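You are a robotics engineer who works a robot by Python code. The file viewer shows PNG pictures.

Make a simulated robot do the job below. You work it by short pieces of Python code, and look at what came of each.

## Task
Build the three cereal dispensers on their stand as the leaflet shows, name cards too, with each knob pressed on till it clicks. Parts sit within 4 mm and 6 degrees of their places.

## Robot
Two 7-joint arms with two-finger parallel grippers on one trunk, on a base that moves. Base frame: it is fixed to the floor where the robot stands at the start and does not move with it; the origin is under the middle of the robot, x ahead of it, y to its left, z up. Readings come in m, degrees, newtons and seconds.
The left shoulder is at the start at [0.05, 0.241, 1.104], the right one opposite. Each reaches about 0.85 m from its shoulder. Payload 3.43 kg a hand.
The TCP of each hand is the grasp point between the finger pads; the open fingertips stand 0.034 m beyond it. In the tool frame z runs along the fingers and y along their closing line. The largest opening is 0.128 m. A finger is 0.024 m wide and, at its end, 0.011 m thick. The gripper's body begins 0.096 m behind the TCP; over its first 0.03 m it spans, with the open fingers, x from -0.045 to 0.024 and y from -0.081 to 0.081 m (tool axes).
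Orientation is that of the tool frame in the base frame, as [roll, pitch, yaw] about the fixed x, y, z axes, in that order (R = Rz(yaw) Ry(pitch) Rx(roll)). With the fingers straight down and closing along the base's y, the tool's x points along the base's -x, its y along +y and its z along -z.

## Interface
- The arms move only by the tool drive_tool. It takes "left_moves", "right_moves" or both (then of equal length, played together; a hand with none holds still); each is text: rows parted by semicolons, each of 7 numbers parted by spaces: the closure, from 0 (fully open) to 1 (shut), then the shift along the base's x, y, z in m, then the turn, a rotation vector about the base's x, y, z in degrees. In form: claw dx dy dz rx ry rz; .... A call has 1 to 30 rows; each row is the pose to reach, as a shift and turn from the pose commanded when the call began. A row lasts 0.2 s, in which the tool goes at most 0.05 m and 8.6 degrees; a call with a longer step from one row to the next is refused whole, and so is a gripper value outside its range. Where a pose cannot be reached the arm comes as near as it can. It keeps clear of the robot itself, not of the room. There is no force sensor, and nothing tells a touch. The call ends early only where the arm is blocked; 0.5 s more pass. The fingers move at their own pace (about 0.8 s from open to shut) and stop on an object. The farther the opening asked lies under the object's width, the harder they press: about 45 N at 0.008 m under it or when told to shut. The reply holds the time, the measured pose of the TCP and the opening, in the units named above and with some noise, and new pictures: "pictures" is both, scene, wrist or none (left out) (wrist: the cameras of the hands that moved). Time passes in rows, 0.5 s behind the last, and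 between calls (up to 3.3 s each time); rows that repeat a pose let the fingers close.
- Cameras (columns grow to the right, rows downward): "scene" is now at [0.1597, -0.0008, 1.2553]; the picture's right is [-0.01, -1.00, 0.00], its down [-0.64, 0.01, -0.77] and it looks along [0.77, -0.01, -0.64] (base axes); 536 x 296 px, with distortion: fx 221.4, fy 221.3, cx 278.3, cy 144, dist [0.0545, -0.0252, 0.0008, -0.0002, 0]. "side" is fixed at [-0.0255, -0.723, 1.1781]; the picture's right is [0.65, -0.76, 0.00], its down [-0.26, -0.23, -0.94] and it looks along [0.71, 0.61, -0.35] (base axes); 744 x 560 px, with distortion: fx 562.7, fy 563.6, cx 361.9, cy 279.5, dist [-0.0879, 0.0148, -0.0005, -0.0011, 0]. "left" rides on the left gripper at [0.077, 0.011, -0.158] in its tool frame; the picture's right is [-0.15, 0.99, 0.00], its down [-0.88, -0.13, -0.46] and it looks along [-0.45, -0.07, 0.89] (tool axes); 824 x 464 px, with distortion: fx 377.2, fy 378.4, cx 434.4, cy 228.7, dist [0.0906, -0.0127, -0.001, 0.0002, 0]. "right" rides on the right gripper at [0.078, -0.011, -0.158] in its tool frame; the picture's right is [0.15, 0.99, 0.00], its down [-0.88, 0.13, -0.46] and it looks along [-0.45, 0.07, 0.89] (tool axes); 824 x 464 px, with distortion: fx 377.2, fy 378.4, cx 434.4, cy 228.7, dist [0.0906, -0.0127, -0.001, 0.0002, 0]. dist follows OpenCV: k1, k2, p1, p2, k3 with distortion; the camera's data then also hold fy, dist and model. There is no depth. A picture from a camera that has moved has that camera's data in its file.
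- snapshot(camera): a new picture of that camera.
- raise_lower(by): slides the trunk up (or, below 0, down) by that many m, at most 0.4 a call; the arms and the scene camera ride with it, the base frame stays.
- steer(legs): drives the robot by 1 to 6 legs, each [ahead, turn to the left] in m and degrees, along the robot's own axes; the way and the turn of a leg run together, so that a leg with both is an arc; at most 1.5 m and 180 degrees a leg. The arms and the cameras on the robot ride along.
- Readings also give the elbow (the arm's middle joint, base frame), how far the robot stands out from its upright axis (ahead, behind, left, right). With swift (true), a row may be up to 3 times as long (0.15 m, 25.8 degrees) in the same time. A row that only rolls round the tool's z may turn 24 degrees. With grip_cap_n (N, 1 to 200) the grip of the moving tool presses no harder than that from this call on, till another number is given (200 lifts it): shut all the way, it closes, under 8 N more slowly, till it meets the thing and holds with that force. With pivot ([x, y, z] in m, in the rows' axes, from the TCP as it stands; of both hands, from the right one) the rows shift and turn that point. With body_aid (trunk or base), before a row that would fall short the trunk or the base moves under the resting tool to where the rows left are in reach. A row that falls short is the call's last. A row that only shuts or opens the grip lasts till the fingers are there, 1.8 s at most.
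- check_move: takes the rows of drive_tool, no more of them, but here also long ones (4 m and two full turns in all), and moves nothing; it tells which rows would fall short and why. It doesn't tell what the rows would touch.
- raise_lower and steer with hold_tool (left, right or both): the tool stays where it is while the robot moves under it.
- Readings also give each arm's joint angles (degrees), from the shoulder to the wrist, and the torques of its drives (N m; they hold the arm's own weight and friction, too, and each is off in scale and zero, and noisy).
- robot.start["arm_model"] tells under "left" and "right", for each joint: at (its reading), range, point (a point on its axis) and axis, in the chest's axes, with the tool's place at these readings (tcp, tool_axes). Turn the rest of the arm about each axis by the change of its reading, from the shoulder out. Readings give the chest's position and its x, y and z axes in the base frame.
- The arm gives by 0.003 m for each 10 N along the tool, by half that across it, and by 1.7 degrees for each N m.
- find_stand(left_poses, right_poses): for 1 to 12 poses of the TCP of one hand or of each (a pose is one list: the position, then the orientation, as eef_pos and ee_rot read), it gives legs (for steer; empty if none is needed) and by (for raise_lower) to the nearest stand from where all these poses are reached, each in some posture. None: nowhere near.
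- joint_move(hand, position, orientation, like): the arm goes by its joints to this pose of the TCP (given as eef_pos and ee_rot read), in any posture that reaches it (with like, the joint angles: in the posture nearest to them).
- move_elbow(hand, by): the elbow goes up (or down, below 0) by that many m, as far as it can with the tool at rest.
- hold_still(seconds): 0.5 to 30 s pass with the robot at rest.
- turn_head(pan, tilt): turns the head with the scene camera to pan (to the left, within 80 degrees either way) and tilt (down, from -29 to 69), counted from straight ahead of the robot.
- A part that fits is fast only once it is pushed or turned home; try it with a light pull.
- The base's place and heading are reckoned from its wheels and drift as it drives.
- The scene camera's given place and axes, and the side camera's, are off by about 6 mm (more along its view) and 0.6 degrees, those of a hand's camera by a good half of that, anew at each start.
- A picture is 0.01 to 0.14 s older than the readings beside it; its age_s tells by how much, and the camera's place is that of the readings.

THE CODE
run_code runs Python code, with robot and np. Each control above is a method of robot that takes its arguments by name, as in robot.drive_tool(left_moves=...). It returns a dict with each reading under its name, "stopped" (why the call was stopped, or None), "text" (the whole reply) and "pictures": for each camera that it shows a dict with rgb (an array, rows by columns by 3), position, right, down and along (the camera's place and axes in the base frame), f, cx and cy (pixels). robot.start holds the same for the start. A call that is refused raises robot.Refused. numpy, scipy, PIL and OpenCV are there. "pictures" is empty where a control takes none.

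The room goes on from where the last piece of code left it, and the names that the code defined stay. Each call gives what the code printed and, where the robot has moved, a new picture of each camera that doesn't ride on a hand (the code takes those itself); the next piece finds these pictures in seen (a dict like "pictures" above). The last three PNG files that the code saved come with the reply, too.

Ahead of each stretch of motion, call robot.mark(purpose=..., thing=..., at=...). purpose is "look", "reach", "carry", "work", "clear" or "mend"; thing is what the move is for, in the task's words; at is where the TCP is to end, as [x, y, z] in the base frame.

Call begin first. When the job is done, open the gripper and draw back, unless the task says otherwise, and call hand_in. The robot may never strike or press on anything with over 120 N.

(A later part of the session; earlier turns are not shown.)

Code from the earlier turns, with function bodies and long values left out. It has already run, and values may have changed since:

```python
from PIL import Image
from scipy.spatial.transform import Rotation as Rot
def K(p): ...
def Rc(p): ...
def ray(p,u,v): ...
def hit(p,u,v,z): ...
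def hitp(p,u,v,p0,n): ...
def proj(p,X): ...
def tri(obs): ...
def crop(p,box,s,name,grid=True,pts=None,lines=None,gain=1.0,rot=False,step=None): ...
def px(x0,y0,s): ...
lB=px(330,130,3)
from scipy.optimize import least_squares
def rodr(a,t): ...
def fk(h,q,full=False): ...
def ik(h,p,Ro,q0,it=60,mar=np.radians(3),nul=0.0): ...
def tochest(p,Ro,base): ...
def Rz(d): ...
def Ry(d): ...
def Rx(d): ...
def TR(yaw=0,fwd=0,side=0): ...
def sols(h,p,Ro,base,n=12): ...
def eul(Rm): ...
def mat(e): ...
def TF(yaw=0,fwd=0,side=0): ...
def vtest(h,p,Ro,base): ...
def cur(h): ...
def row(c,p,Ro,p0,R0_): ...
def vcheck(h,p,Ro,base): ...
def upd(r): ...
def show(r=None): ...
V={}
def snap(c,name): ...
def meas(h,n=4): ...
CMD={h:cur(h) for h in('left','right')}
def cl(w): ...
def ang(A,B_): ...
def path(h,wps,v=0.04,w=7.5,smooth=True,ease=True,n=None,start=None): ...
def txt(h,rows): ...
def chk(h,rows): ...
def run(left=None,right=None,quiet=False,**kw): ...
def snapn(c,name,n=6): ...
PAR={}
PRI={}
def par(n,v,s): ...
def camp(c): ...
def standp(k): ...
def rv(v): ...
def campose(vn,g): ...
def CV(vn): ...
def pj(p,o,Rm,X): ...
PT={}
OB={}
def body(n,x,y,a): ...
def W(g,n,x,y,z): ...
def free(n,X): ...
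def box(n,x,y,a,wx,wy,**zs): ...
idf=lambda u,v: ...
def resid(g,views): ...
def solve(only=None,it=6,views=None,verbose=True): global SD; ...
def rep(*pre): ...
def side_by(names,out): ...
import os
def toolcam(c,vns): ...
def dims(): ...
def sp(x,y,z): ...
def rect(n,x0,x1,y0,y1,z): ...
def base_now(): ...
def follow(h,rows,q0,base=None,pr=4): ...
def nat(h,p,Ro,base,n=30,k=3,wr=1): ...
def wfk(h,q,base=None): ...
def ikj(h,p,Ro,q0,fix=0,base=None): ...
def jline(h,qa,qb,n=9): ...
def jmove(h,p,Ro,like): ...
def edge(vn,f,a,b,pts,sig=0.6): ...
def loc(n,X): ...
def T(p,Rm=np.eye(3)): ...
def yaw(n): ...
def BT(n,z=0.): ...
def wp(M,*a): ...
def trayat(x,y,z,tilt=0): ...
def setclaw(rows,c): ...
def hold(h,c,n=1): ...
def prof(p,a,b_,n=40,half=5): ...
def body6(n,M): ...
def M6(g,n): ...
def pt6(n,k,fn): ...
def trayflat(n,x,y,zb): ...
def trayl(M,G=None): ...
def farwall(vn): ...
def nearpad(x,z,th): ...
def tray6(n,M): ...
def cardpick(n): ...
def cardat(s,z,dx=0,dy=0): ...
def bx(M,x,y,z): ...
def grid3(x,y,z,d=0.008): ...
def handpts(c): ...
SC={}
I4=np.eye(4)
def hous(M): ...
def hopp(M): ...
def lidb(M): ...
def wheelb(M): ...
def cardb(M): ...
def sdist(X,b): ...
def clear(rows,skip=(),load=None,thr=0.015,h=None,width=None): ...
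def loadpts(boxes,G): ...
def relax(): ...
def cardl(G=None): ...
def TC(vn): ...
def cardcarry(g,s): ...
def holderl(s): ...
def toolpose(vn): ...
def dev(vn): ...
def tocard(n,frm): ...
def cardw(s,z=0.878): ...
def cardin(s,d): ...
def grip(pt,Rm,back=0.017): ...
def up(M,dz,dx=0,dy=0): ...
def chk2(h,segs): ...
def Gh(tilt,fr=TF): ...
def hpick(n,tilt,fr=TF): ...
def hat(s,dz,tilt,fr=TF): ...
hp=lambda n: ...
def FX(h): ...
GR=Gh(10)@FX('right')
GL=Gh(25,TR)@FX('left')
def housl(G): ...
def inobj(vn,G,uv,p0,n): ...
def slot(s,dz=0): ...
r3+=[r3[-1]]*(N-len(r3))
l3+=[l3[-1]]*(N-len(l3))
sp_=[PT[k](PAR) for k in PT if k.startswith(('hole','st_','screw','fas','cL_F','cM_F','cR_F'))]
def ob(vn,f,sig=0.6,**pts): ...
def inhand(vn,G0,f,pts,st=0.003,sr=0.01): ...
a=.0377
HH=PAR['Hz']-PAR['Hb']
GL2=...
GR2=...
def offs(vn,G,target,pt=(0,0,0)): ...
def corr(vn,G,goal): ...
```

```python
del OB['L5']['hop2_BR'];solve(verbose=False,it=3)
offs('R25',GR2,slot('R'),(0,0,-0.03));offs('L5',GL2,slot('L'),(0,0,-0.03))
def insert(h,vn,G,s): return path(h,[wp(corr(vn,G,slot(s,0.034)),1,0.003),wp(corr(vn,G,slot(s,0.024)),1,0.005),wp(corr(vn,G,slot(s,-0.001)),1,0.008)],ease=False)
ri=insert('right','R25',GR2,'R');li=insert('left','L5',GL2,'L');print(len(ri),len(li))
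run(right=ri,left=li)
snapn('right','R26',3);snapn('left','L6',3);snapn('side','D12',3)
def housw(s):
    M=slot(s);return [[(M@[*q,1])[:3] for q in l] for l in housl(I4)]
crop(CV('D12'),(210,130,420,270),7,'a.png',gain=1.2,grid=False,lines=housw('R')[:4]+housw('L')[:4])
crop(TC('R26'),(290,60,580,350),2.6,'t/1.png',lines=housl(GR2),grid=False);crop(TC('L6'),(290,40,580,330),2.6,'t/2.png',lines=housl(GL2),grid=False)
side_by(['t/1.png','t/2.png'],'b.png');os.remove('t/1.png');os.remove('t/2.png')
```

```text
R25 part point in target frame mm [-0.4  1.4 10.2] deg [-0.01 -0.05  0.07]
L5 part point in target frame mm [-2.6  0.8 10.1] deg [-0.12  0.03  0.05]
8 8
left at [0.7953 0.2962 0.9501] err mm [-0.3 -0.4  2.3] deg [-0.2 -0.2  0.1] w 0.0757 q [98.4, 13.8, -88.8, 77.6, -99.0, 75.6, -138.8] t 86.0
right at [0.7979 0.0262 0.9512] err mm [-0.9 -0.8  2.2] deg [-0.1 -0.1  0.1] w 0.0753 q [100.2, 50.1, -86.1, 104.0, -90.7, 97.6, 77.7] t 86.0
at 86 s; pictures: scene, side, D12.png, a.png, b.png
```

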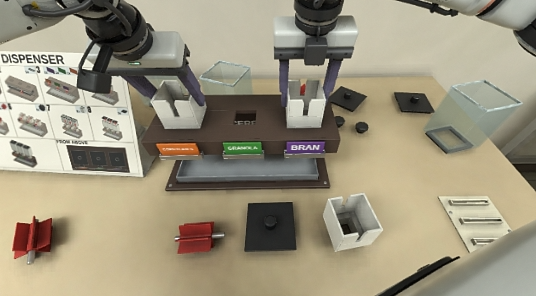

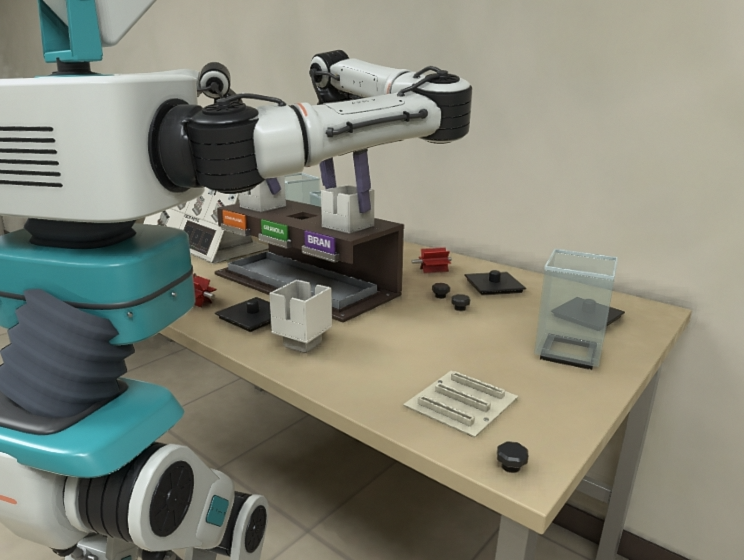

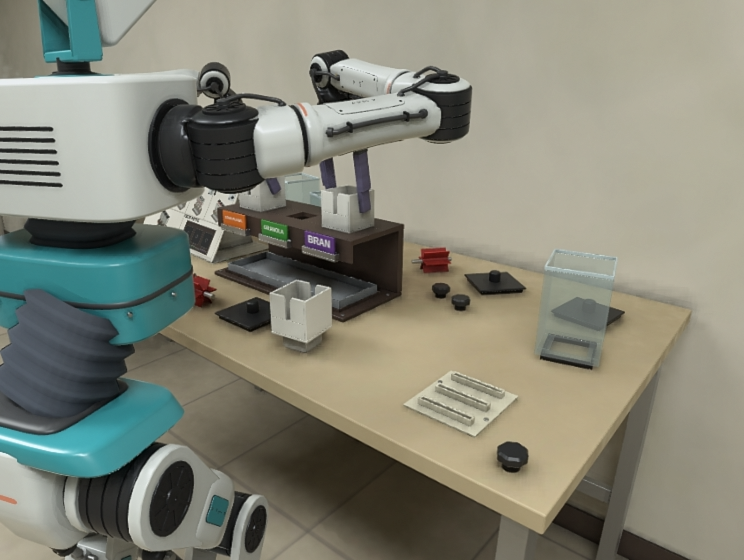

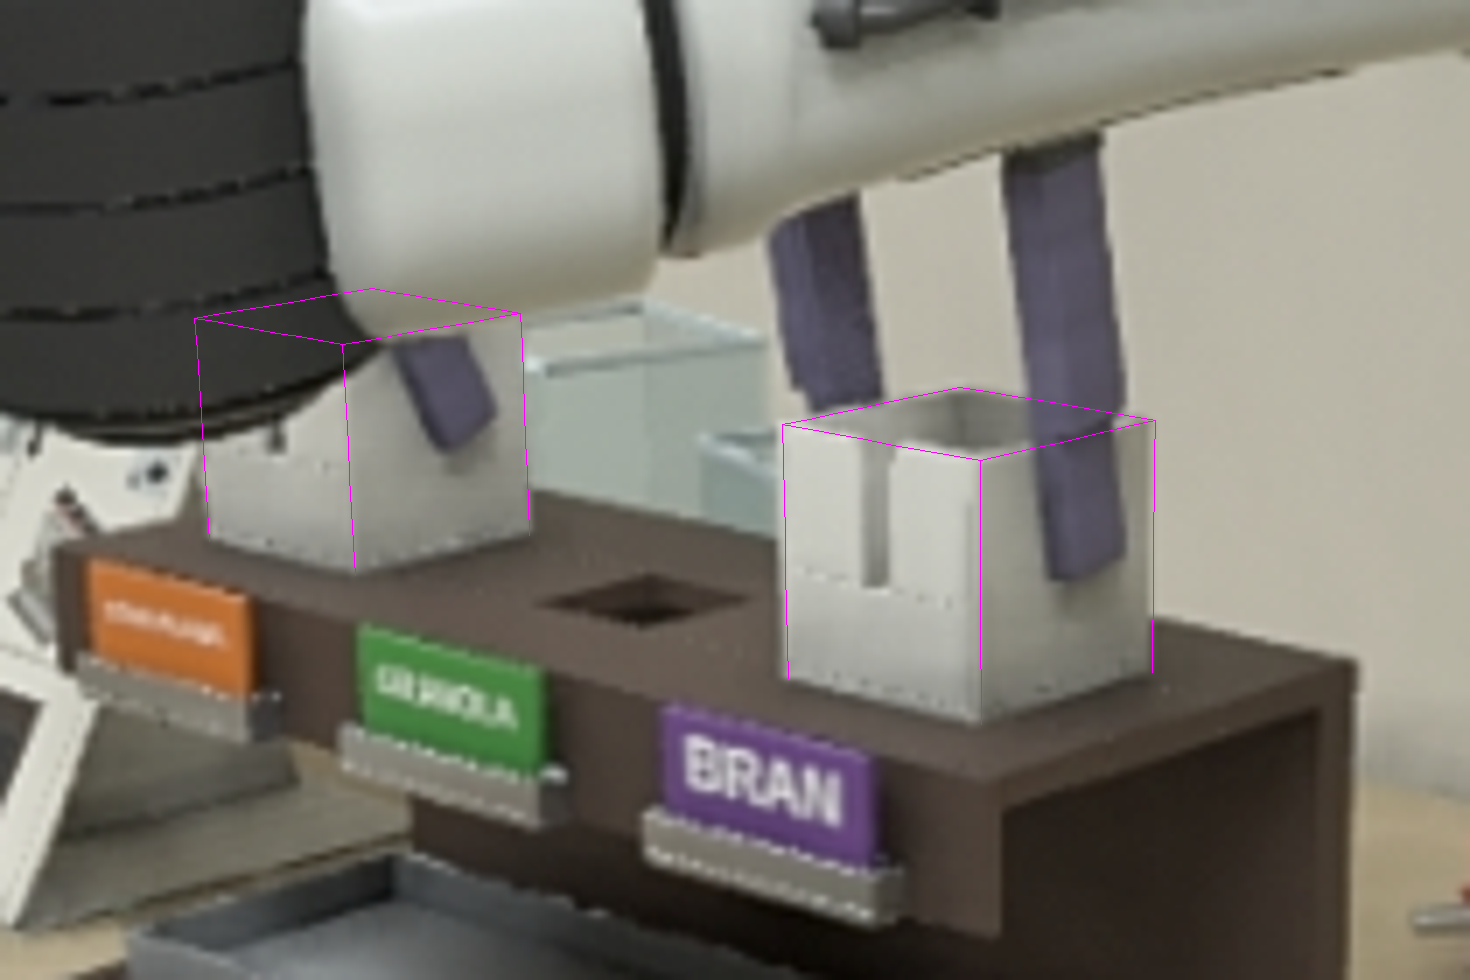

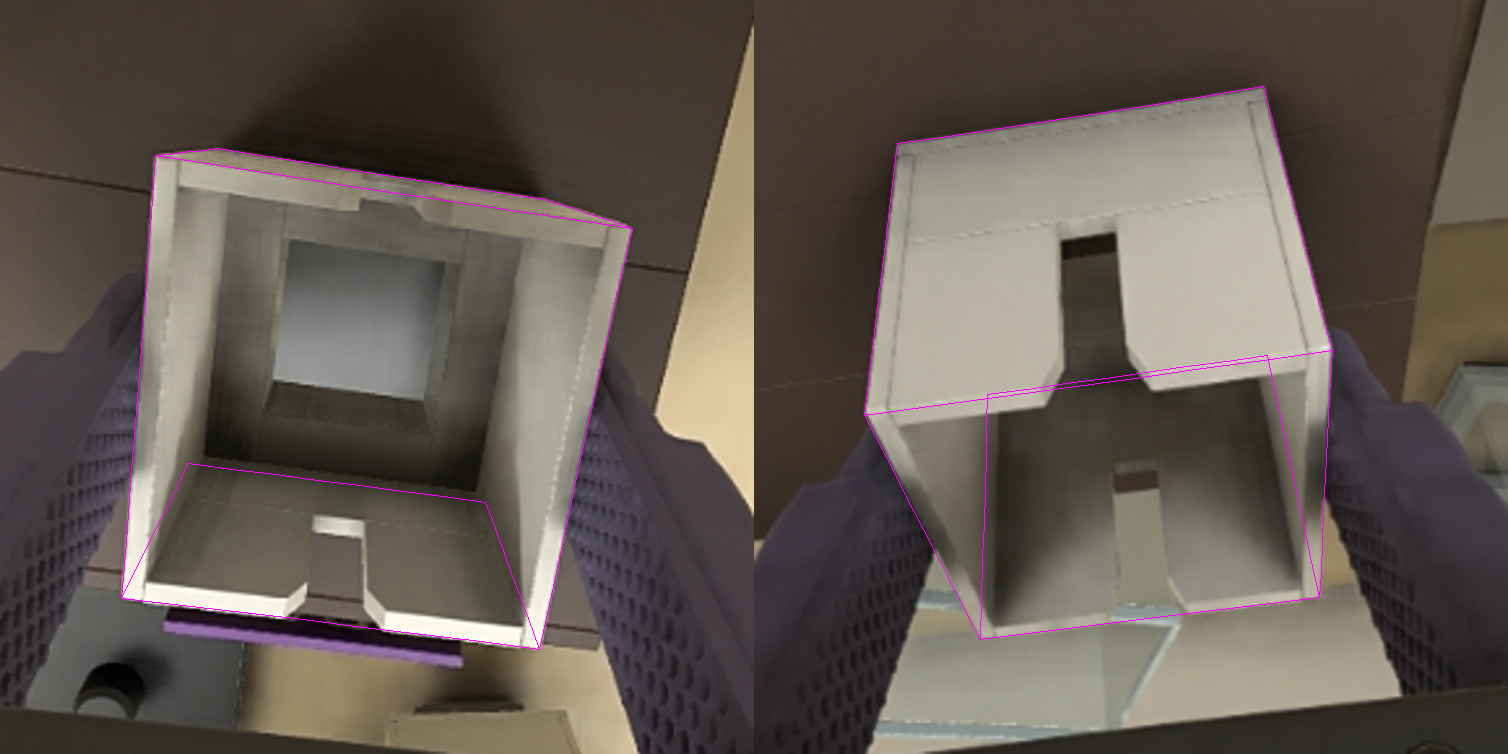

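```python
for n,v in dict(wR=0.031,wh=0.03,wz=0.7475,wl=0.055,ws=0.04).items():par(n,v,0.01)
def wheel(n,x,y,a):
    body(n,x,y,a)
    for ph in range(0,360,60):
        for e,sg in(('l',-1),('s',1)):
            PT[f'{n}_{e}{ph}']=lambda g,ph=ph,sg=sg:W(g,n,sg*g['wh'],g['wR']*np.cos(np.radians(ph)),g['wz']+g['wR']*np.sin(np.radians(ph)))
    PT[n+'_long']=lambda g:W(g,n,-g['wl'],0,g['wz']);PT[n+'_short']=lambda g:W(g,n,g['ws'],0,g['wz'])
for n in('W1','W2','W3'):
    for i in range(3):PAR.pop(f'{n}_long.{i}');PRI.pop(f'{n}_long.{i}')
wheel('W1',0.585,0.577,17);wheel('W2',0.58,0.253,90);wheel('W3',1.072,-0.006,-37)
ob('R1',px(500,0,4.2),0.8,W2_l0=(772,403),W2_s0=(934,513),W2_l60=(782,467),W2_s60=(949,574),W2_l120=(698,566),W2_s120=(862,662),W2_l180=(617,584),W2_s180=(770,681),W2_l240=(613,524),W2_l300=(687,437),W2_long=(630,457))
ob('L1',px(150,0,3.2),0.8,W2_l0=(552,164),W2_s0=(727,211),W2_l60=(531,213),W2_s60=(708,259),W2_l120=(524,299),W2_s120=(700,346),W2_l180=(537,331),W2_s180=(703,374),W2_short=(740,299),W1_l0=(1487,435),W1_s0=(1487,578),W1_l180=(1351,446),W1_l120=(1336,470))
ob('R6',px(660,275,9),0.8,W3_l0=(628,200),W3_s0=(901,521),W3_l60=(670,423),W3_s60=(942,740),W3_l120=(401,560),W3_s120=(684,862),W3_l180=(145,470),W3_s180=(420,764),W3_l240=(132,272),W3_l300=(365,137),W3_long=(262,215))
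ob('L5',px(150,40,4),0.8,W3_s120=(294,886),W3_s60=(384,904),W3_s180=(269,822),W3_s0=(440,857),W3_l0=(477,767))
ob('L3',px(280,60,4),0.8,W1_s0=(835,645),W1_s60=(747,604),W1_s120=(692,507),W1_l120=(872,335),W1_l180=(895,292))
ob('left0',lB,0.8,W1_l0=(1411,49),W1_s0=(1468,203),W1_s60=(1387,240),W1_l120=(1254,132),W1_s120=(1303,236),W1_l180=(1247,97))
solve();rep('W1','W2','W3','wR','wh','wz','wl','ws','H2')
cv=CV('R10');print('axle dia',np.linalg.norm(hit(cv,*px(170,0,2.3)(88,160),PAR['wz'])-hit(cv,*px(170,0,2.3)(149,160),PAR['wz'])))
```

```text
scene0 rms 0.61 []
side0 rms 0.76 []
right0 rms 0.60 []
left0 rms 6.30 [('H3_FRt', [-2.7, 0.2]), ('W1_l0', [-6.9, 9.2]), ('W1_s0', [-29.5, 1.2]), ('W1_l120', [21.1, -0.2]), ('W1_s120', [2.6, 8.5]), ('W1_l180', [-5.4, 8.9])]
L1 rms 3.58 [('H1_BLt', [2.5, 0.6]), ('W1_l0', [-7.5, 7.3]), ('W1_s0', [-21.9, 8.3]), ('W1_l180', [-10.1, 0.5]), ('W1_l120', [12.6, -0.9])]
R1 rms 0.69 []
S2 rms 0.72 []
TL rms 0.41 []
TR rms 0.49 []
R2 rms 0.67 []
S5 rms 0.77 []
D3 rms 0.52 []
R5 rms 0.40 []
S6 rms 0.53 []
D4 rms 0.78 []
R6 rms 0.67 []
S8 rms 0.51 []
D8 rms 0.77 []
R11 rms 0.33 []
R10 rms 0.51 []
R4 rms 0.88 []
R13 rms 0.29 []
R15 rms 1.13 [('cM_FBL', [-1.9, -0.0]), ('cL_FBR', [-2.9, -0.4])]
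R18 rms 0.56 []
R21 rms 0.54 []
R23 rms 0.50 []
L3 rms 9.37 [('W1_s0', [-16.6, -21.0]), ('W1_s120', [-1.3, 8.8]), ('W1_l120', [16.5, 19.4])]
R25 rms 0.73 []
L5 rms 0.58 []
W1 .x=588.98(0.76) .y=574.72(0.96) .a=11.25(0.50)
W2 .x=576.73(0.49) .y=256.87(0.52) .a=93.27(0.24)
W3 .x=1074.46(0.86) .y=-8.06(0.71) .a=-37.00(0.34)
wR =29.52(0.18)
wh =31.80(0.20)
wz =746.82(1.19)
wl =57.41(0.32)
ws =42.45(1.01)
H2 .x=586.98(0.43) .y=-55.99(0.44) .a=10.12(0.25)
axle dia 0.009773005931735232
at 86 s; pictures: none, as the robot has not moved
```

```python
for vn in OB:
    for k in [k for k in OB[vn] if k.startswith('W1_') and k!='W1_long']: del OB[vn][k]
PAR['W1.a']=np.radians(17);solve(verbose=False,it=4);rep('W1','W2','W3','wR','wh','wz','wl','ws')
def wheell(n): return [[PT[f'{n}_l{p}'](PAR),PT[f'{n}_s{p}'](PAR)] for p in(0,60,120,180)]+[[PT[n+'_long'](PAR),PT[n+'_short'](PAR)]]
crop(CV('L3'),(440,120,560,235),6,'t/1.png',lines=wheell('W1'),gain=1.5);crop(CV('left0'),(730,130,824,225),7.2,'t/2.png',lines=wheell('W1'),gain=1.3);side_by(['t/1.png','t/2.png'],'a.png')
snapn('scene','S11',5)
crop(CV('S11'),(5,205,65,275),10,'t/1.png',lines=wheell('W1'),gain=1.3);crop(CV('L1'),(555,110,625,195),8.2,'t/2.png',lines=wheell('W1'),gain=1.3);side_by(['t/1.png','t/2.png'],'b.png')
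os.remove('t/1.png');os.remove('t/2.png')
```

```text
W1 .x=589.42(4.82) .y=580.33(15.76) .a=16.77(16.23)
W2 .x=576.72(0.49) .y=257.29(0.53) .a=93.22(0.24)
W3 .x=1074.83(0.87) .y=-8.41(0.72) .a=-37.04(0.34)
wR =29.60(0.18)
wh =31.91(0.21)
wz =746.62(1.19)
wl =58.01(0.36)
ws =42.10(1.01)
at 86 s; pictures: a.png, S11.png, b.png
```

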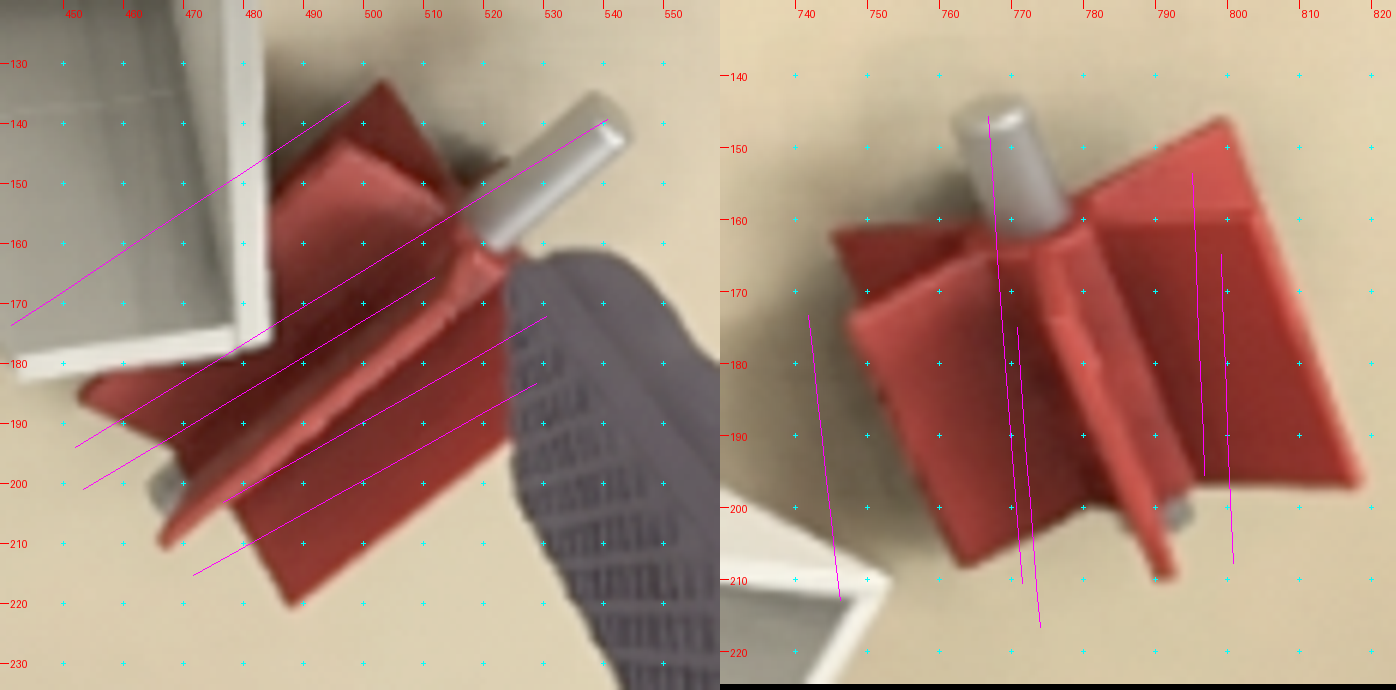

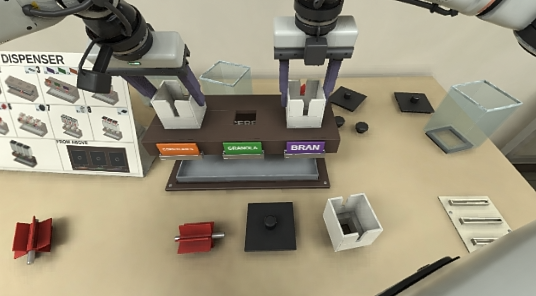

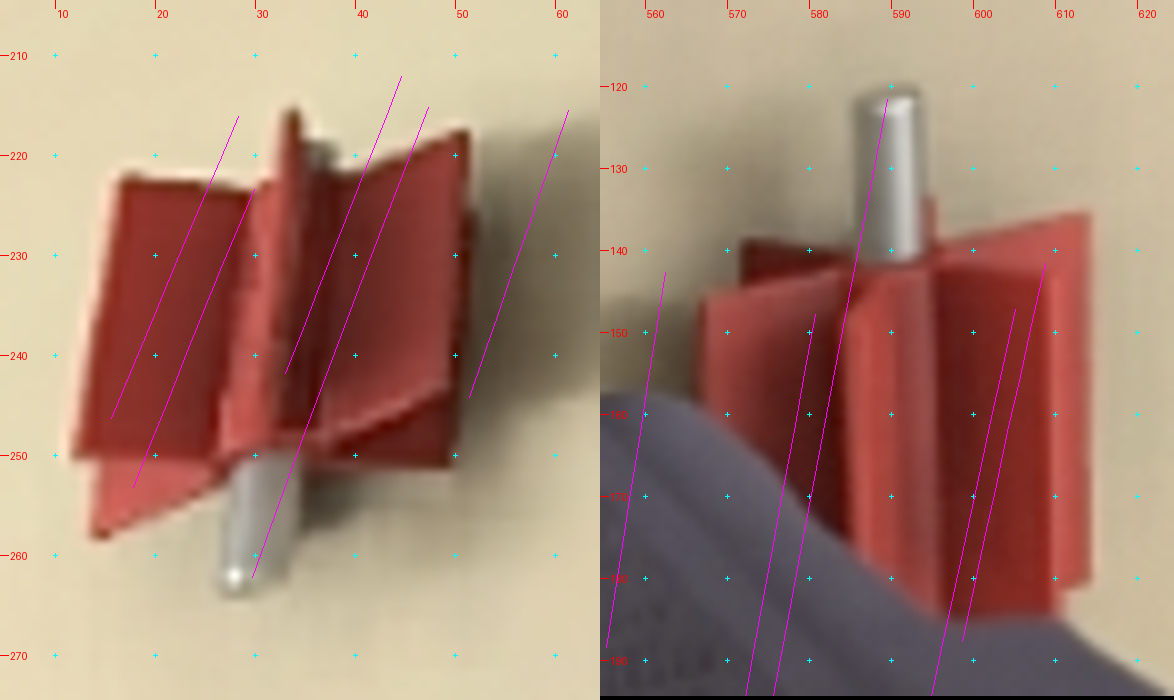

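```python
def pxo(x0,y0,s,off): return lambda X,Y:((X-off)/s+x0-.5,Y/s+y0-.5)
ob('left0',pxo(730,130,7.2,720),0.8,W1_l0=(1223,118),W1_l60=(1255,212),W1_s60=(1363,486),W1_s120=(1168,578),W1_l180=(848,318),W1_s180=(963,568),W1_l240=(830,232))
ob('L3',px(440,120,6),0.8,W1_s60=(292,608),W1_s120=(162,547),W1_s180=(78,398),W1_l180=(345,140),W1_l240=(382,80))
ob('L1',pxo(555,110,8.2,600),0.8,W1_l0=(1090,211),W1_l60=(1058,277),W1_l180=(700,296),W1_l240=(742,238),W1_s0=(1090,585))
solve(verbose=False,it=5);print([np.abs(resid(PAR,[v])).max().round(1) for v in('left0','L3','L1')]);rep('W1','W2','W3','wR','wh','wz','wl','ws','st','H2')
def wheelb(M): return [bx(M,(-.032,.032),(-.03,.03),(-.027,.027)),bx(M,(-.058,.042),(-.005,.005),(-.005,.005))]
for n in('W1','W2','W3'):SC[n]=wheelb(BT(n,PAR['wz']))
SC['H1']=hous(slot('L'));SC['H3']=hous(slot('R'))
```

```text
[np.float64(4.5), np.float64(2.0), np.float64(4.2)]
W1 .x=583.19(0.73) .y=591.56(0.89) .a=29.54(0.30)
W2 .x=576.74(0.49) .y=256.97(0.51) .a=93.25(0.24)
W3 .x=1074.58(0.86) .y=-8.14(0.71) .a=-37.01(0.34)
wR =29.60(0.15)
wh =31.84(0.18)
wz =746.74(1.19)
wl =57.51(0.30)
ws =42.38(1.01)
st .x=801.07(0.42) .y=162.20(0.39) .a=0.24(0.06)
H2 .x=586.97(0.43) .y=-55.98(0.44) .a=10.12(0.25)
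at 86 s; pictures: none, as the robot has not moved
```

```python
c=cl(0.105)
GR=Gh(-12)@FX('right');g2=BT('H2',PAR['Hb'])@GR
GW=grip([0,0,0.0255],TR(0,25),0.021)@FX('left')    # wheel frame: origin on the axle, mid paddles
def wpick(n,G): return BT(n,PAR['wz'])@G
gw=wpick('W1',GW);cw=cl(0.055)
pr,Rr=CMD['right'];pl,Rl=CMD['left']
r1=path('right',[(pr+[0,0,0.05],None,c,0.025),(pr+[-0.07,-0.035,0.07],TF(4,0),c),(up(g2,0.13,0.035)[:3,3],g2[:3,:3],c),wp(up(g2,0.075,0.008),c,0.03)],start=(c,pr,Rr))
r2=path('right',[wp(g2,c,0.022)],start=r1[-1])
r3=path('right',[wp(up(g2,0.03),1,0.02),wp(up(g2,0.19,0.03,0.03),1),wp(up(slot('M',0.075)@GR,0,-0.13,-0.04),1),wp(slot('M',0.058)@GR,1,0.03),wp(slot('M',0.039)@GR,1,0.015)],start=r2[-1])
l1=path('left',[(pl+[-0.015,0,0.05],None,c,0.025),(pl+[-0.10,0.08,0.05],TR(8,25),c),(up(gw,0.13,0.005,-0.03)[:3,3],gw[:3,:3],cw),wp(up(gw,0.06,-0.012,-0.007),cw,0.03)],start=(c,pl,Rl))
l2=path('left',[wp(gw,cw,0.02)],start=l1[-1])
print(len(r1),len(l1),chk2('right',[r1,r2]),chk2('left',[l1,l2]))
clear(r1+r2);clear(l1+l2);clear(r3,skip=['H2','table'],load=loadpts(hous(I4),GR),width=0.0755,thr=0.03)
F,_=handpts(cl(0.033));Fw=F@GW[:3,:3].T+GW[:3,3];print('finger low z',Fw[:,2].min(),'x range below rim',Fw[Fw[:,2]<0.0375][:,0].min(),Fw[Fw[:,2]<0.0375][:,0].max())
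```

```text
11 15 every row is in reach every row is in reach
clear: fing-H3 14.5@0.0, fing-H2 13.4@15.0
clear: fing-H1 6.9@2.5, fing-W1 -2.6@19.0
clear: load-stand 9.3@16.0
finger low z 0.007694815090719662 x range below rim -0.01799920436057799 0.01669486679411053
at 86 s; pictures: scene, side
```

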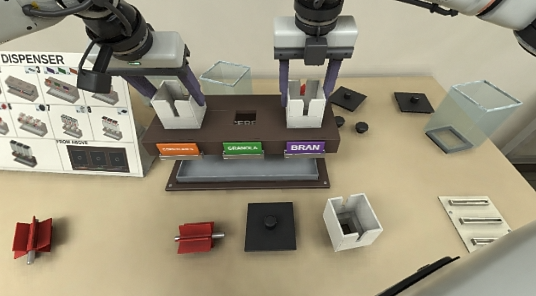

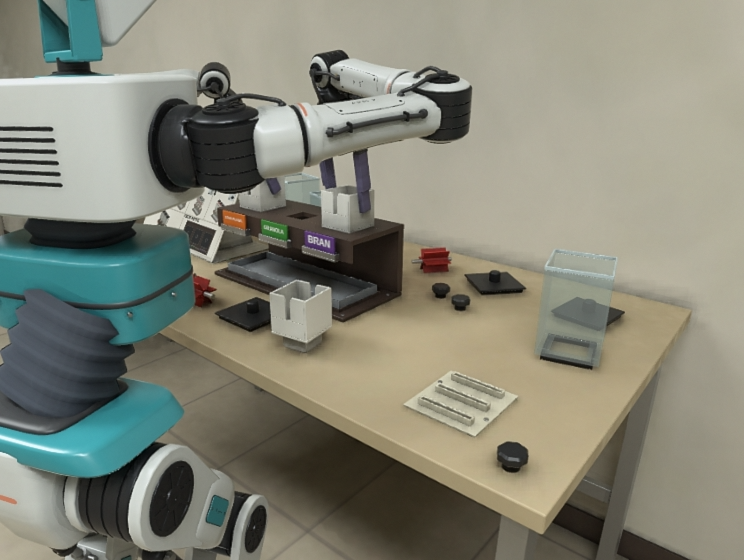

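```python
import inspect
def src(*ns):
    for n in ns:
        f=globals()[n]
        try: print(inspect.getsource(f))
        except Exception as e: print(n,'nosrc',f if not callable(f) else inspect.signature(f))
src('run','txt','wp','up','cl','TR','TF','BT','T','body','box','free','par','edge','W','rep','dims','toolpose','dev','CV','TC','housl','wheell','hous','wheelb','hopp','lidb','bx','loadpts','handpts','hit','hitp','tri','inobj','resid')
print(list(SC)); print(list(V))
```

```text
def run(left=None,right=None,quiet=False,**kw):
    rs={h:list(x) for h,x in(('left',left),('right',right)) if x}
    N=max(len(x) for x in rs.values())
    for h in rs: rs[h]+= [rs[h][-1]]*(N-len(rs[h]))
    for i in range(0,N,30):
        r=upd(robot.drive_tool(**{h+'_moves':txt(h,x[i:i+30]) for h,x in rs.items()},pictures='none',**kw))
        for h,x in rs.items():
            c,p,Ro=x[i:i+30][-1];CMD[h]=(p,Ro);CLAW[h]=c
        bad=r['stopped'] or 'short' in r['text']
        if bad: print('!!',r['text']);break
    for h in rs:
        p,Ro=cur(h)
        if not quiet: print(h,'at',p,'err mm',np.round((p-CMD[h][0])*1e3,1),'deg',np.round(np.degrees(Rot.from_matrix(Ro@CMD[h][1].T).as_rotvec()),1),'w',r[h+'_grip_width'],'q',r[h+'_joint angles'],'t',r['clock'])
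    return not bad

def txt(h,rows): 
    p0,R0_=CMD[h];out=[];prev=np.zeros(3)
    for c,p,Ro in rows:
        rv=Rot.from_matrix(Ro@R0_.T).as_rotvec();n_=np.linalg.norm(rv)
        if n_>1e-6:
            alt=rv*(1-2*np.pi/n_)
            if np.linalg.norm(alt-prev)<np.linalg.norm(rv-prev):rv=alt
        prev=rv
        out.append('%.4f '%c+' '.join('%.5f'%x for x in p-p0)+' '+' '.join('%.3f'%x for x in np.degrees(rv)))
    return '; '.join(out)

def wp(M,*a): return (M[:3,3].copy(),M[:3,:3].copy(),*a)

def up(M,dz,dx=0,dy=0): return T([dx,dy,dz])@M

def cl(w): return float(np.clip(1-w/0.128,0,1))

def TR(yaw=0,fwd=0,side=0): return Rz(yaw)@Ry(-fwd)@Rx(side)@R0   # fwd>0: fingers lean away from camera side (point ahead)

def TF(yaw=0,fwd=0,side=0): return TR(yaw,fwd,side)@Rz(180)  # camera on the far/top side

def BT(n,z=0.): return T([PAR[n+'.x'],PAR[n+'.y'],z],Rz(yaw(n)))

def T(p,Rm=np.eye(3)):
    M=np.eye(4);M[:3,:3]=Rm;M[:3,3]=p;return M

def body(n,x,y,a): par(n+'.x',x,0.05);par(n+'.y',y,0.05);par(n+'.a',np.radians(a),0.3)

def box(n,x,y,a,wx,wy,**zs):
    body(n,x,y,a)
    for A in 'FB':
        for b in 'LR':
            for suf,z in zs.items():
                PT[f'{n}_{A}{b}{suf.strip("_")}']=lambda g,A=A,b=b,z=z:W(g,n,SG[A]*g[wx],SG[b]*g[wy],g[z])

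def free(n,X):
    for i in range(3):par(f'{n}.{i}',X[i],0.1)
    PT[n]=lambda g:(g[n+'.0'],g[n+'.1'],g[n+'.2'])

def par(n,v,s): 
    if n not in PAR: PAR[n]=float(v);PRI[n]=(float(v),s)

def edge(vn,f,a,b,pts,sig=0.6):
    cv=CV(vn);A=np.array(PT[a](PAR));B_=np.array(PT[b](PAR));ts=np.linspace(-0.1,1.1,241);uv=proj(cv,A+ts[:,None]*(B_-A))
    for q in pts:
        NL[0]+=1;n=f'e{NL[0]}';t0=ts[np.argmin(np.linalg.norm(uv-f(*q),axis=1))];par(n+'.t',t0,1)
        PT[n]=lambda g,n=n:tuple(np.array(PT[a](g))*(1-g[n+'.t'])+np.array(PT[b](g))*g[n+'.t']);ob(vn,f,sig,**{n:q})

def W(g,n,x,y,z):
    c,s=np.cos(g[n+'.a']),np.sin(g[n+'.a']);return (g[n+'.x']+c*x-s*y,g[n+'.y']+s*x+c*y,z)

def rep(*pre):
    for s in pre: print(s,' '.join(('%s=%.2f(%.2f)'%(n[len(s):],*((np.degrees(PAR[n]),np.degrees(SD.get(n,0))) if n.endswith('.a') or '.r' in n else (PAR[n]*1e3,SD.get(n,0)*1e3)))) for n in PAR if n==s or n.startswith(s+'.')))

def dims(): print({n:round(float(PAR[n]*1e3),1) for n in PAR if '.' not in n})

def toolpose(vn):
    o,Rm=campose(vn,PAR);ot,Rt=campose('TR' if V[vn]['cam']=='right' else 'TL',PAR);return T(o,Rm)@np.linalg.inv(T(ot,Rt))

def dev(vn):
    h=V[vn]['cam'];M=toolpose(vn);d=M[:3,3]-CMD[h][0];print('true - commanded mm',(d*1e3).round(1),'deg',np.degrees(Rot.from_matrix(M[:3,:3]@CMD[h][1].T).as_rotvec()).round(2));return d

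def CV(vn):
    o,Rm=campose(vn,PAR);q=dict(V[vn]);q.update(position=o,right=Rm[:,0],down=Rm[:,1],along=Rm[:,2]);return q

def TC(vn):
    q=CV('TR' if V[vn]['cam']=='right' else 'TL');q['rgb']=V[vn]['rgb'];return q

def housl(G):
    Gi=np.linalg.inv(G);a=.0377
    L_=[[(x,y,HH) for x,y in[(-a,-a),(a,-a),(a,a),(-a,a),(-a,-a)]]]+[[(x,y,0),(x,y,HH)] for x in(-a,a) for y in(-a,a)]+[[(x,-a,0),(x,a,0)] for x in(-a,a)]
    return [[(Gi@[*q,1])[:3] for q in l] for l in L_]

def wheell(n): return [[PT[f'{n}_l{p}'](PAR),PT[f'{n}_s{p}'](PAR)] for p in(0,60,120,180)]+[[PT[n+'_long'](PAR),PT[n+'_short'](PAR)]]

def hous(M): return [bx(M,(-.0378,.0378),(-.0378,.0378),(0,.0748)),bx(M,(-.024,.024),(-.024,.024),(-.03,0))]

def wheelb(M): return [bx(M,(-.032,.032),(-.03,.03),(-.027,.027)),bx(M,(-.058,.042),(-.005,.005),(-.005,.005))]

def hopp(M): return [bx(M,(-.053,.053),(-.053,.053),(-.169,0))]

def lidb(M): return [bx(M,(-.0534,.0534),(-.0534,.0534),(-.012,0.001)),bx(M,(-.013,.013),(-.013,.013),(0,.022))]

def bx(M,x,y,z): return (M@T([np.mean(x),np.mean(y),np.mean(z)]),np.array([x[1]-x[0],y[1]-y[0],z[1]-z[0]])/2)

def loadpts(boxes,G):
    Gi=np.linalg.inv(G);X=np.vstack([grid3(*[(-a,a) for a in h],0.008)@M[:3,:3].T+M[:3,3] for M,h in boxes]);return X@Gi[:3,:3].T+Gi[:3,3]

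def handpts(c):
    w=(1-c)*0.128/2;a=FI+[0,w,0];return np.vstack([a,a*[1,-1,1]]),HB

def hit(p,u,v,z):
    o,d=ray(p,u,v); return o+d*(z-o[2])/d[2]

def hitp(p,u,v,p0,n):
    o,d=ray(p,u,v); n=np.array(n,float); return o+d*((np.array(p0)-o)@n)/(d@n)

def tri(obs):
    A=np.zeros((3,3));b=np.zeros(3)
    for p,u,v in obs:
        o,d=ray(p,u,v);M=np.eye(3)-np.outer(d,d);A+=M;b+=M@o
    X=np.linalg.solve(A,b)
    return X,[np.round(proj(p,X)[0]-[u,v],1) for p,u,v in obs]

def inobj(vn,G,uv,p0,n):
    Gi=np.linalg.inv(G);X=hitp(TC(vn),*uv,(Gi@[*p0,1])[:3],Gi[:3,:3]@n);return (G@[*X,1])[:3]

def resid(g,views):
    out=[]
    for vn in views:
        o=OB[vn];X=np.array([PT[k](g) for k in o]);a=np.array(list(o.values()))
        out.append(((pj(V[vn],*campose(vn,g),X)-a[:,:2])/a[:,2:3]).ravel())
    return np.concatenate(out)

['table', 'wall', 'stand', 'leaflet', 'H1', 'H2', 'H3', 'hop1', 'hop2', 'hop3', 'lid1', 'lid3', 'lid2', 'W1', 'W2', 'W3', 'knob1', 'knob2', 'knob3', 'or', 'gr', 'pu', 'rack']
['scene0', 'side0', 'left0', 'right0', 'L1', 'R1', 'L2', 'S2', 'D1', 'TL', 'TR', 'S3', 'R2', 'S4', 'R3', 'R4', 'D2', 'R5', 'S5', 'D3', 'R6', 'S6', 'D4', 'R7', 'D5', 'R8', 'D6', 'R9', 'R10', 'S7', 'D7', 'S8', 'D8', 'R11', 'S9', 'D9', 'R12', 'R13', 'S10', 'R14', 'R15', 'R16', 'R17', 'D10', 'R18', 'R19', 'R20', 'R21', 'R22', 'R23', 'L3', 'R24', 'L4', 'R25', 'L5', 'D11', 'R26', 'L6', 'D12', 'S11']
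at 86 s; pictures: none, as the robot has not moved
```

```python
print({k:round(float(v),4) for k,v in PAR.items() if not any(k.startswith(vn+'.') for vn in V)})
print(list(PT))
print({k:list(v) for k,v in OB.items() if k in('R24','R25','R26','L5','L6','R20')})
robot.snapshot(camera='side')
Image.fromarray(V['D12']['rgb']).save('a.png');Image.fromarray(V['S11']['rgb']).resize((1072,592)).save('b.png')
```

```text
{'left.t0': 0.0011, 'left.r0': -0.0047, 'left.t1': -0.0004, 'left.r1': 0.0071, 'left.t2': -0.0081, 'left.r2': 0.001, 'right.t0': 0.0029, 'right.r0': 0.0026, 'right.t1': -0.0012, 'right.r1': -0.0002, 'right.t2': 0.0066, 'right.r2': -0.0015, 'scene.t0': -0.0039, 'scene.r0': 0.0081, 'scene.t1': 0.006, 'scene.r1': 0.0034, 'scene.t2': 0.0067, 'scene.r2': 0.0043, 'side.t0': -0.0007, 'side.r0': -0.001, 'side.t1': 0.0002, 'side.r1': 0.0005, 'side.t2': -0.0008, 'side.r2': -0.004, 'b0.x': -0.0002, 'b0.y': 0.0004, 'b0.a': -0.0002, 'st.x': 0.8011, 'st.y': 0.1622, 'st.a': 0.0041, 'zs': 0.8797, 'pitch': 0.135, 'hh': 0.0255, 'xf': -0.0755, 'xb': 0.0897, 'hw': 0.2097, 'zf': 0.8352, 'sx': -0.088, 'sxb': 0.07, 'sy': 0.1979, 'sz': 0.7304, 'bx': -0.0983, 'by': 0.2091, 'bz': 0.727, 'rx': -0.0821, 'ry': 0.1851, 'rz': 0.735, 'cx0': -0.0892, 'cx1': -0.0765, 'cl': 0.0447, 'cz1': 0.8493, 'cz0': 0.835, 'lw': 0.0534, 'lz': 0.7314, 'lk': 0.7536, 'Hw': 0.0377, 'Hd': 0.0378, 'Hz': 0.8244, 'Hb': 0.7497, 'tl': 0.1794, 'tw': 0.0598, 'tz': 0.7393, 'pw': 0.0528, 'pz': 0.8881, 'cw': 0.0399, 'cz': 0.7652, 'cp': 0.045, 'lid1.x': 0.613, 'lid1.y': 0.1044, 'lid1.a': 0.0198, 'lid3.x': 1.0467, 'lid3.y': -0.3993, 'lid3.a': -0.1198, 'H1.x': 0.6058, 'H1.y': 0.459, 'H1.a': 1.2921, 'H2.x': 0.587, 'H2.y': -0.056, 'H2.a': 0.1766, 'H3.x': 0.7338, 'H3.y': -0.4769, 'H3.a': -0.1786, 'tray.x': 0.6813, 'tray.y': -0.2174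, 'tray.a': 0.0095, 'hop1.x': 1.0814, 'hop1.y': 0.4905, 'hop1.a': -0.2412, 'hop2.x': 0.9871, 'hop2.y': 0.2322, 'hop2.a': -0.3878, 'hop3.x': 0.8684, 'hop3.y': -0.432, 'hop3.a': 0.2528, 'or.x': 0.5683, 'or.y': -0.3685, 'or.a': 0.0056, 'gr.x': 0.6133, 'gr.y': -0.3684, 'gr.a': 0.0047, 'pu.x': 0.6583, 'pu.y': -0.3682, 'pu.a': 0.0049, 'rack_FR.0': 0.5484, 'rack_FR.1': -0.4286, 'rack_FR.2': 0.7224, 'rack_FL.0': 0.548, 'rack_FL.1': -0.3094, 'rack_FL.2': 0.7218, 'rack_BL.0': 0.6776, 'rack_BL.1': -0.3086, 'rack_BL.2': 0.7224, 'leaf_TL.0': 0.9255, 'leaf_TL.1': 0.8506, 'leaf_TL.2': 0.9854, 'leaf_BR.0': 0.7432, 'leaf_BR.1': 0.4404, 'leaf_BR.2': 0.726, 'knob1.0': 0.9423, 'knob1.1': -0.1136, 'knob1.2': 0.7431, 'knob2.0': 0.9143, 'knob2.1': -0.1809, 'knob2.2': 0.7429, 'knob3.0': 0.5271, 'knob3.1': -0.4925, 'knob3.2': 0.7444, 'lid2k.0': 1.0761, 'lid2k.1': -0.1701, 'lid2k.2': 0.7506, 'fx': 0.0117, 'fy': 0.0648, 'fz': 0.0338, 'e1.t': 0.2206, 'e2.t': 0.5148, 'e3.t': 0.2229, 'e4.t': 0.5241, 'ta.t0': -0.0008, 'ta.r0': -0.0075, 'ta.t1': 0.0021, 'ta.r1': 0.0669, 'ta.t2': -0.0123, 'ta.r2': -0.0052, 'e5.t': 0.2174, 'e6.t': 0.7922, 'e7.t': 0.2592, 'e8.t': 0.4613, 'th': 0.0218, 'tb.x': 0.7911, 'tb.y': 0.1637, 'tb.a': 0.0067, 'e9.t': 0.2246, 'e10.t': 0.7804, 'e11.t': 0.2631, 'e12.t': 0.4615, 'e13.t': 0.2475, 'e14.t': 0.7843, 'tc.t0': 0.0011, 'tc.r0': -0.0022, 'tc.t1': 0.0001, 'tc.r1': -0.0741, 'tc.t2': 0.0025, 'tc.r2': 0.0066, 'e15.t': 0.7536, 'e16.t': 0.2591, 'e17.t': 0.7143, 'lid1b.x': 0.6053, 'lid1b.y': 0.1046, 'lid1b.a': 0.0162, 'lox': -0.0001, 'loy': -0.0001, 'rox': -0.0, 'roy': 0.0008, 'rscrew.0': 0.5914, 'rscrew.1': -0.4216, 'rscrew.2': 0.7237, 'wR': 0.0296, 'wh': 0.0318, 'wz': 0.7467, 'wl': 0.0575, 'ws': 0.0424, 'W1.x': 0.5832, 'W1.y': 0.5916, 'W1.a': 0.5155, 'W2.x': 0.5767, 'W2.y': 0.257, 'W2.a':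 1.6275, 'W3.x': 1.0746, 'W3.y': -0.0081, 'W3.a': -0.6459}
['holeL_FL', 'holeL_FR', 'holeL_BL', 'holeL_BR', 'cL_FTL', 'cL_FBL', 'cL_BTL', 'cL_FTR', 'cL_FBR', 'cL_BTR', 'holeM_FL', 'holeM_FR', 'holeM_BL', 'holeM_BR', 'cM_FTL', 'cM_FBL', 'cM_BTL', 'cM_FTR', 'cM_FBR', 'cM_BTR', 'holeR_FL', 'holeR_FR', 'holeR_BL', 'holeR_BR', 'cR_FTL', 'cR_FBL', 'cR_BTL', 'cR_FTR', 'cR_FBR', 'cR_BTR', 'st_topFL', 'st_topBL', 'fasL', 'screwFL', 'baseL', 'rimL', 'st_topFR', 'st_topBR', 'fasR', 'screwFR', 'baseR', 'rimR', 'lid1_FL', 'lid1_FR', 'lid1_BL', 'lid1_BR', 'lid3_FL', 'lid3_FR', 'lid3_BL', 'lid3_BR', 'lid1k', 'lid3k', 'H1_FLt', 'H1_FLb', 'H1_FRt', 'H1_FRb', 'H1_BLt', 'H1_BLb', 'H1_BRt', 'H1_BRb', 'H2_FLt', 'H2_FLb', 'H2_FRt', 'H2_FRb', 'H2_BLt', 'H2_BLb', 'H2_BRt', 'H2_BRb', 'H3_FLt', 'H3_FLb', 'H3_FRt', 'H3_FRb', 'H3_BLt', 'H3_BLb', 'H3_BRt', 'H3_BRb', 'tray_FLt', 'tray_FRt', 'tray_BLt', 'tray_BRt', 'hop1_FL', 'hop1_FR', 'hop1_BL', 'hop1_BR', 'hop2_FL', 'hop2_FR', 'hop2_BL', 'hop2_BR', 'hop3_FL', 'hop3_FR', 'hop3_BL', 'hop3_BR', 'or_TL', 'or_TR', 'gr_TL', 'gr_TR', 'pu_TL', 'pu_TR', 'rack_FR', 'rack_FL', 'rack_BL', 'W2_long', 'W1_long', 'leaf_TL', 'leaf_BR', 'knob1', 'knob2', 'knob3', 'lid2k', 'W3_long', 'fpp', 'fpm', 'fmp', 'fmm', 'e1', 'e2', 'e3', 'e4', 'ta_FLt', 'ta_FLb', 'ta_FRt', 'ta_FRb', 'ta_BLt', 'ta_BLb', 'ta_BRt', 'ta_BRb', 'e5', 'e6', 'e7', 'e8', 'tb_FLt', 'tb_FLb', 'tb_FRt', 'tb_FRb', 'tb_BLt', 'tb_BLb', 'tb_BRt', 'tb_BRb', 'e9', 'e10', 'e11', 'e12', 'e13', 'e14', 'tc_FLt', 'tc_FLb', 'tc_FRt', 'tc_FRb', 'tc_BLt', 'tc_BLb', 'tc_BRt', 'tc_BRb', 'e15', 'e16', 'e17', 'lid1b_FL', 'lid1b_FR', 'lid1b_BL', 'lid1b_BR', 'lid1bk', 'lfpp', 'lfpm', 'lfmp', 'lfmm', 'rfpp', 'rfpm', 'rfmp', 'rfmm', 'rscrew', 'W1_l0', 'W1_s0', 'W1_l60', 'W1_s60', 'W1_l120', 'W1_s120', 'W1_l180', 'W1_s180', 'W1_l240',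 'W1_s240', 'W1_l300', 'W1_s300', 'W1_short', 'W2_l0', 'W2_s0', 'W2_l60', 'W2_s60', 'W2_l120', 'W2_s120', 'W2_l180', 'W2_s180', 'W2_l240', 'W2_s240', 'W2_l300', 'W2_s300', 'W2_short', 'W3_l0', 'W3_s0', 'W3_l60', 'W3_s60', 'W3_l120', 'W3_s120', 'W3_l180', 'W3_s180', 'W3_l240', 'W3_s240', 'W3_l300', 'W3_s300', 'W3_short']
{'R25': ['holeL_BR', 'holeL_FR', 'holeM_BL', 'holeM_BR', 'holeM_FR', 'holeM_FL', 'st_topBR', 'st_topFR', 'rack_BL', 'rscrew'], 'L5': ['holeM_FR', 'holeM_FL', 'holeM_BR', 'holeM_BL', 'holeL_FR', 'holeL_FL', 'holeR_FL', 'holeR_BL', 'W3_s120', 'W3_s60', 'W3_s180', 'W3_s0', 'W3_l0']}
at 86 s; pictures: a.png, b.png
```

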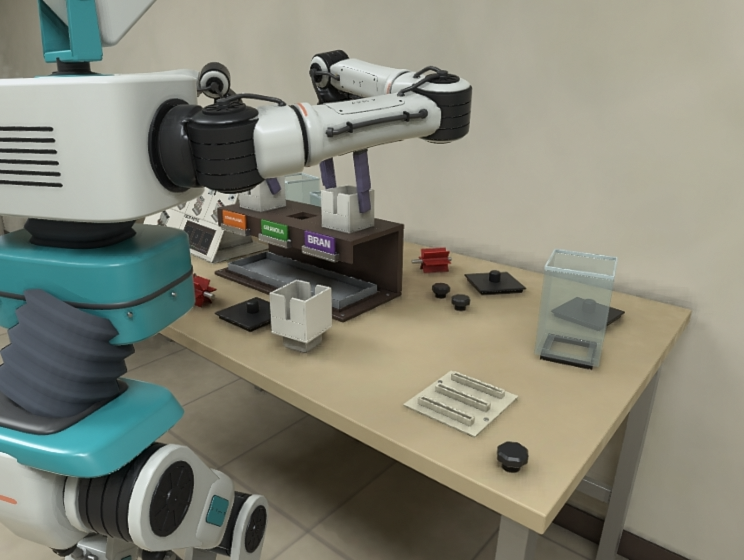

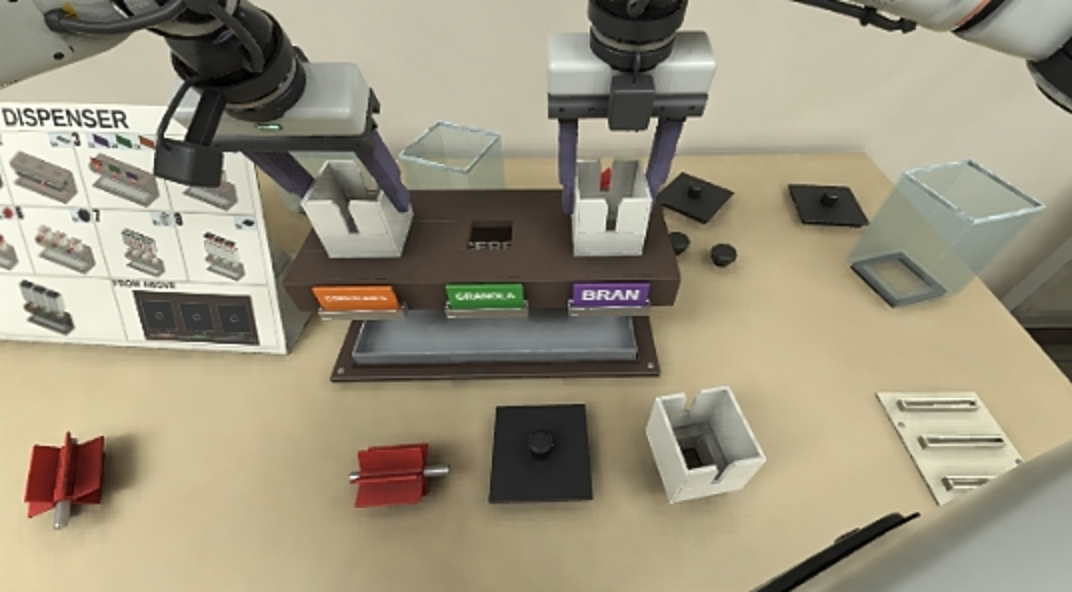

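```python
print(r1[0],l1[0]);print(r1[-1][1],l1[-1][1])
robot.mark(purpose='clear',thing='housings',at=CMD['right'][0].tolist())
run(right=hold('right',c),left=hold('left',c))
robot.mark(purpose='reach',thing='third housing and first paddle wheel',at=r1[-1][1].tolist())
run(right=r1,left=l1)
snapn('right','R27');snapn('left','L7');snapn('scene','S12',3)
Image.fromarray(V['R27']['rgb']).save('a.png');Image.fromarray(V['L7']['rgb']).save('b.png')
```

```text
(np.float64(0.1796875), array([0.7988, 0.027 , 0.9651]), array([[ 0.985 ,  0.0032,  0.1728],
       [ 0.0031, -1.    ,  0.0008],
       [ 0.1728, -0.0002, -0.985 ]])) (np.float64(0.1796875), array([0.7944, 0.2966, 0.9655]), array([[-0.9061, -0.0035,  0.423 ],
       [-0.0023,  1.    ,  0.0034],
       [-0.423 ,  0.0022, -0.9061]]))
[ 0.5984 -0.0546  0.896 ] [0.5634 0.5802 0.8512]
left at [0.7938 0.2963 0.949 ] err mm [-1.8 -0.3  1.2] deg [-0.2 -0.2  0.1] w 0.1047 q [98.3, 13.9, -88.9, 77.7, -99.1, 75.4, -138.6] t 86.8
right at [0.7979 0.0274 0.9488] err mm [-0.9  0.4 -0.2] deg [-0.1 -0.   0.1] w 0.1052 q [100.0, 50.2, -86.2, 104.2, -90.8, 97.5, 77.8] t 86.8
left at [0.5619 0.5801 0.8513] err mm [-1.5 -0.1  0.1] deg [-0.1  0.2 -0. ] w 0.0565 q [88.3, 71.7, -93.2, 114.3, -111.7, 69.5, -128.3] t 90.4
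right at [ 0.5987 -0.0547  0.8973] err mm [ 0.3 -0.1  1.3] deg [0.2 0.1 0.1] w 0.1052 q [97.5, 69.1, -90.0, 135.4, -71.1, 94.8, 81.5] t 90.4
at 90 s; pictures: scene, side, S12.png, a.png, b.png
```

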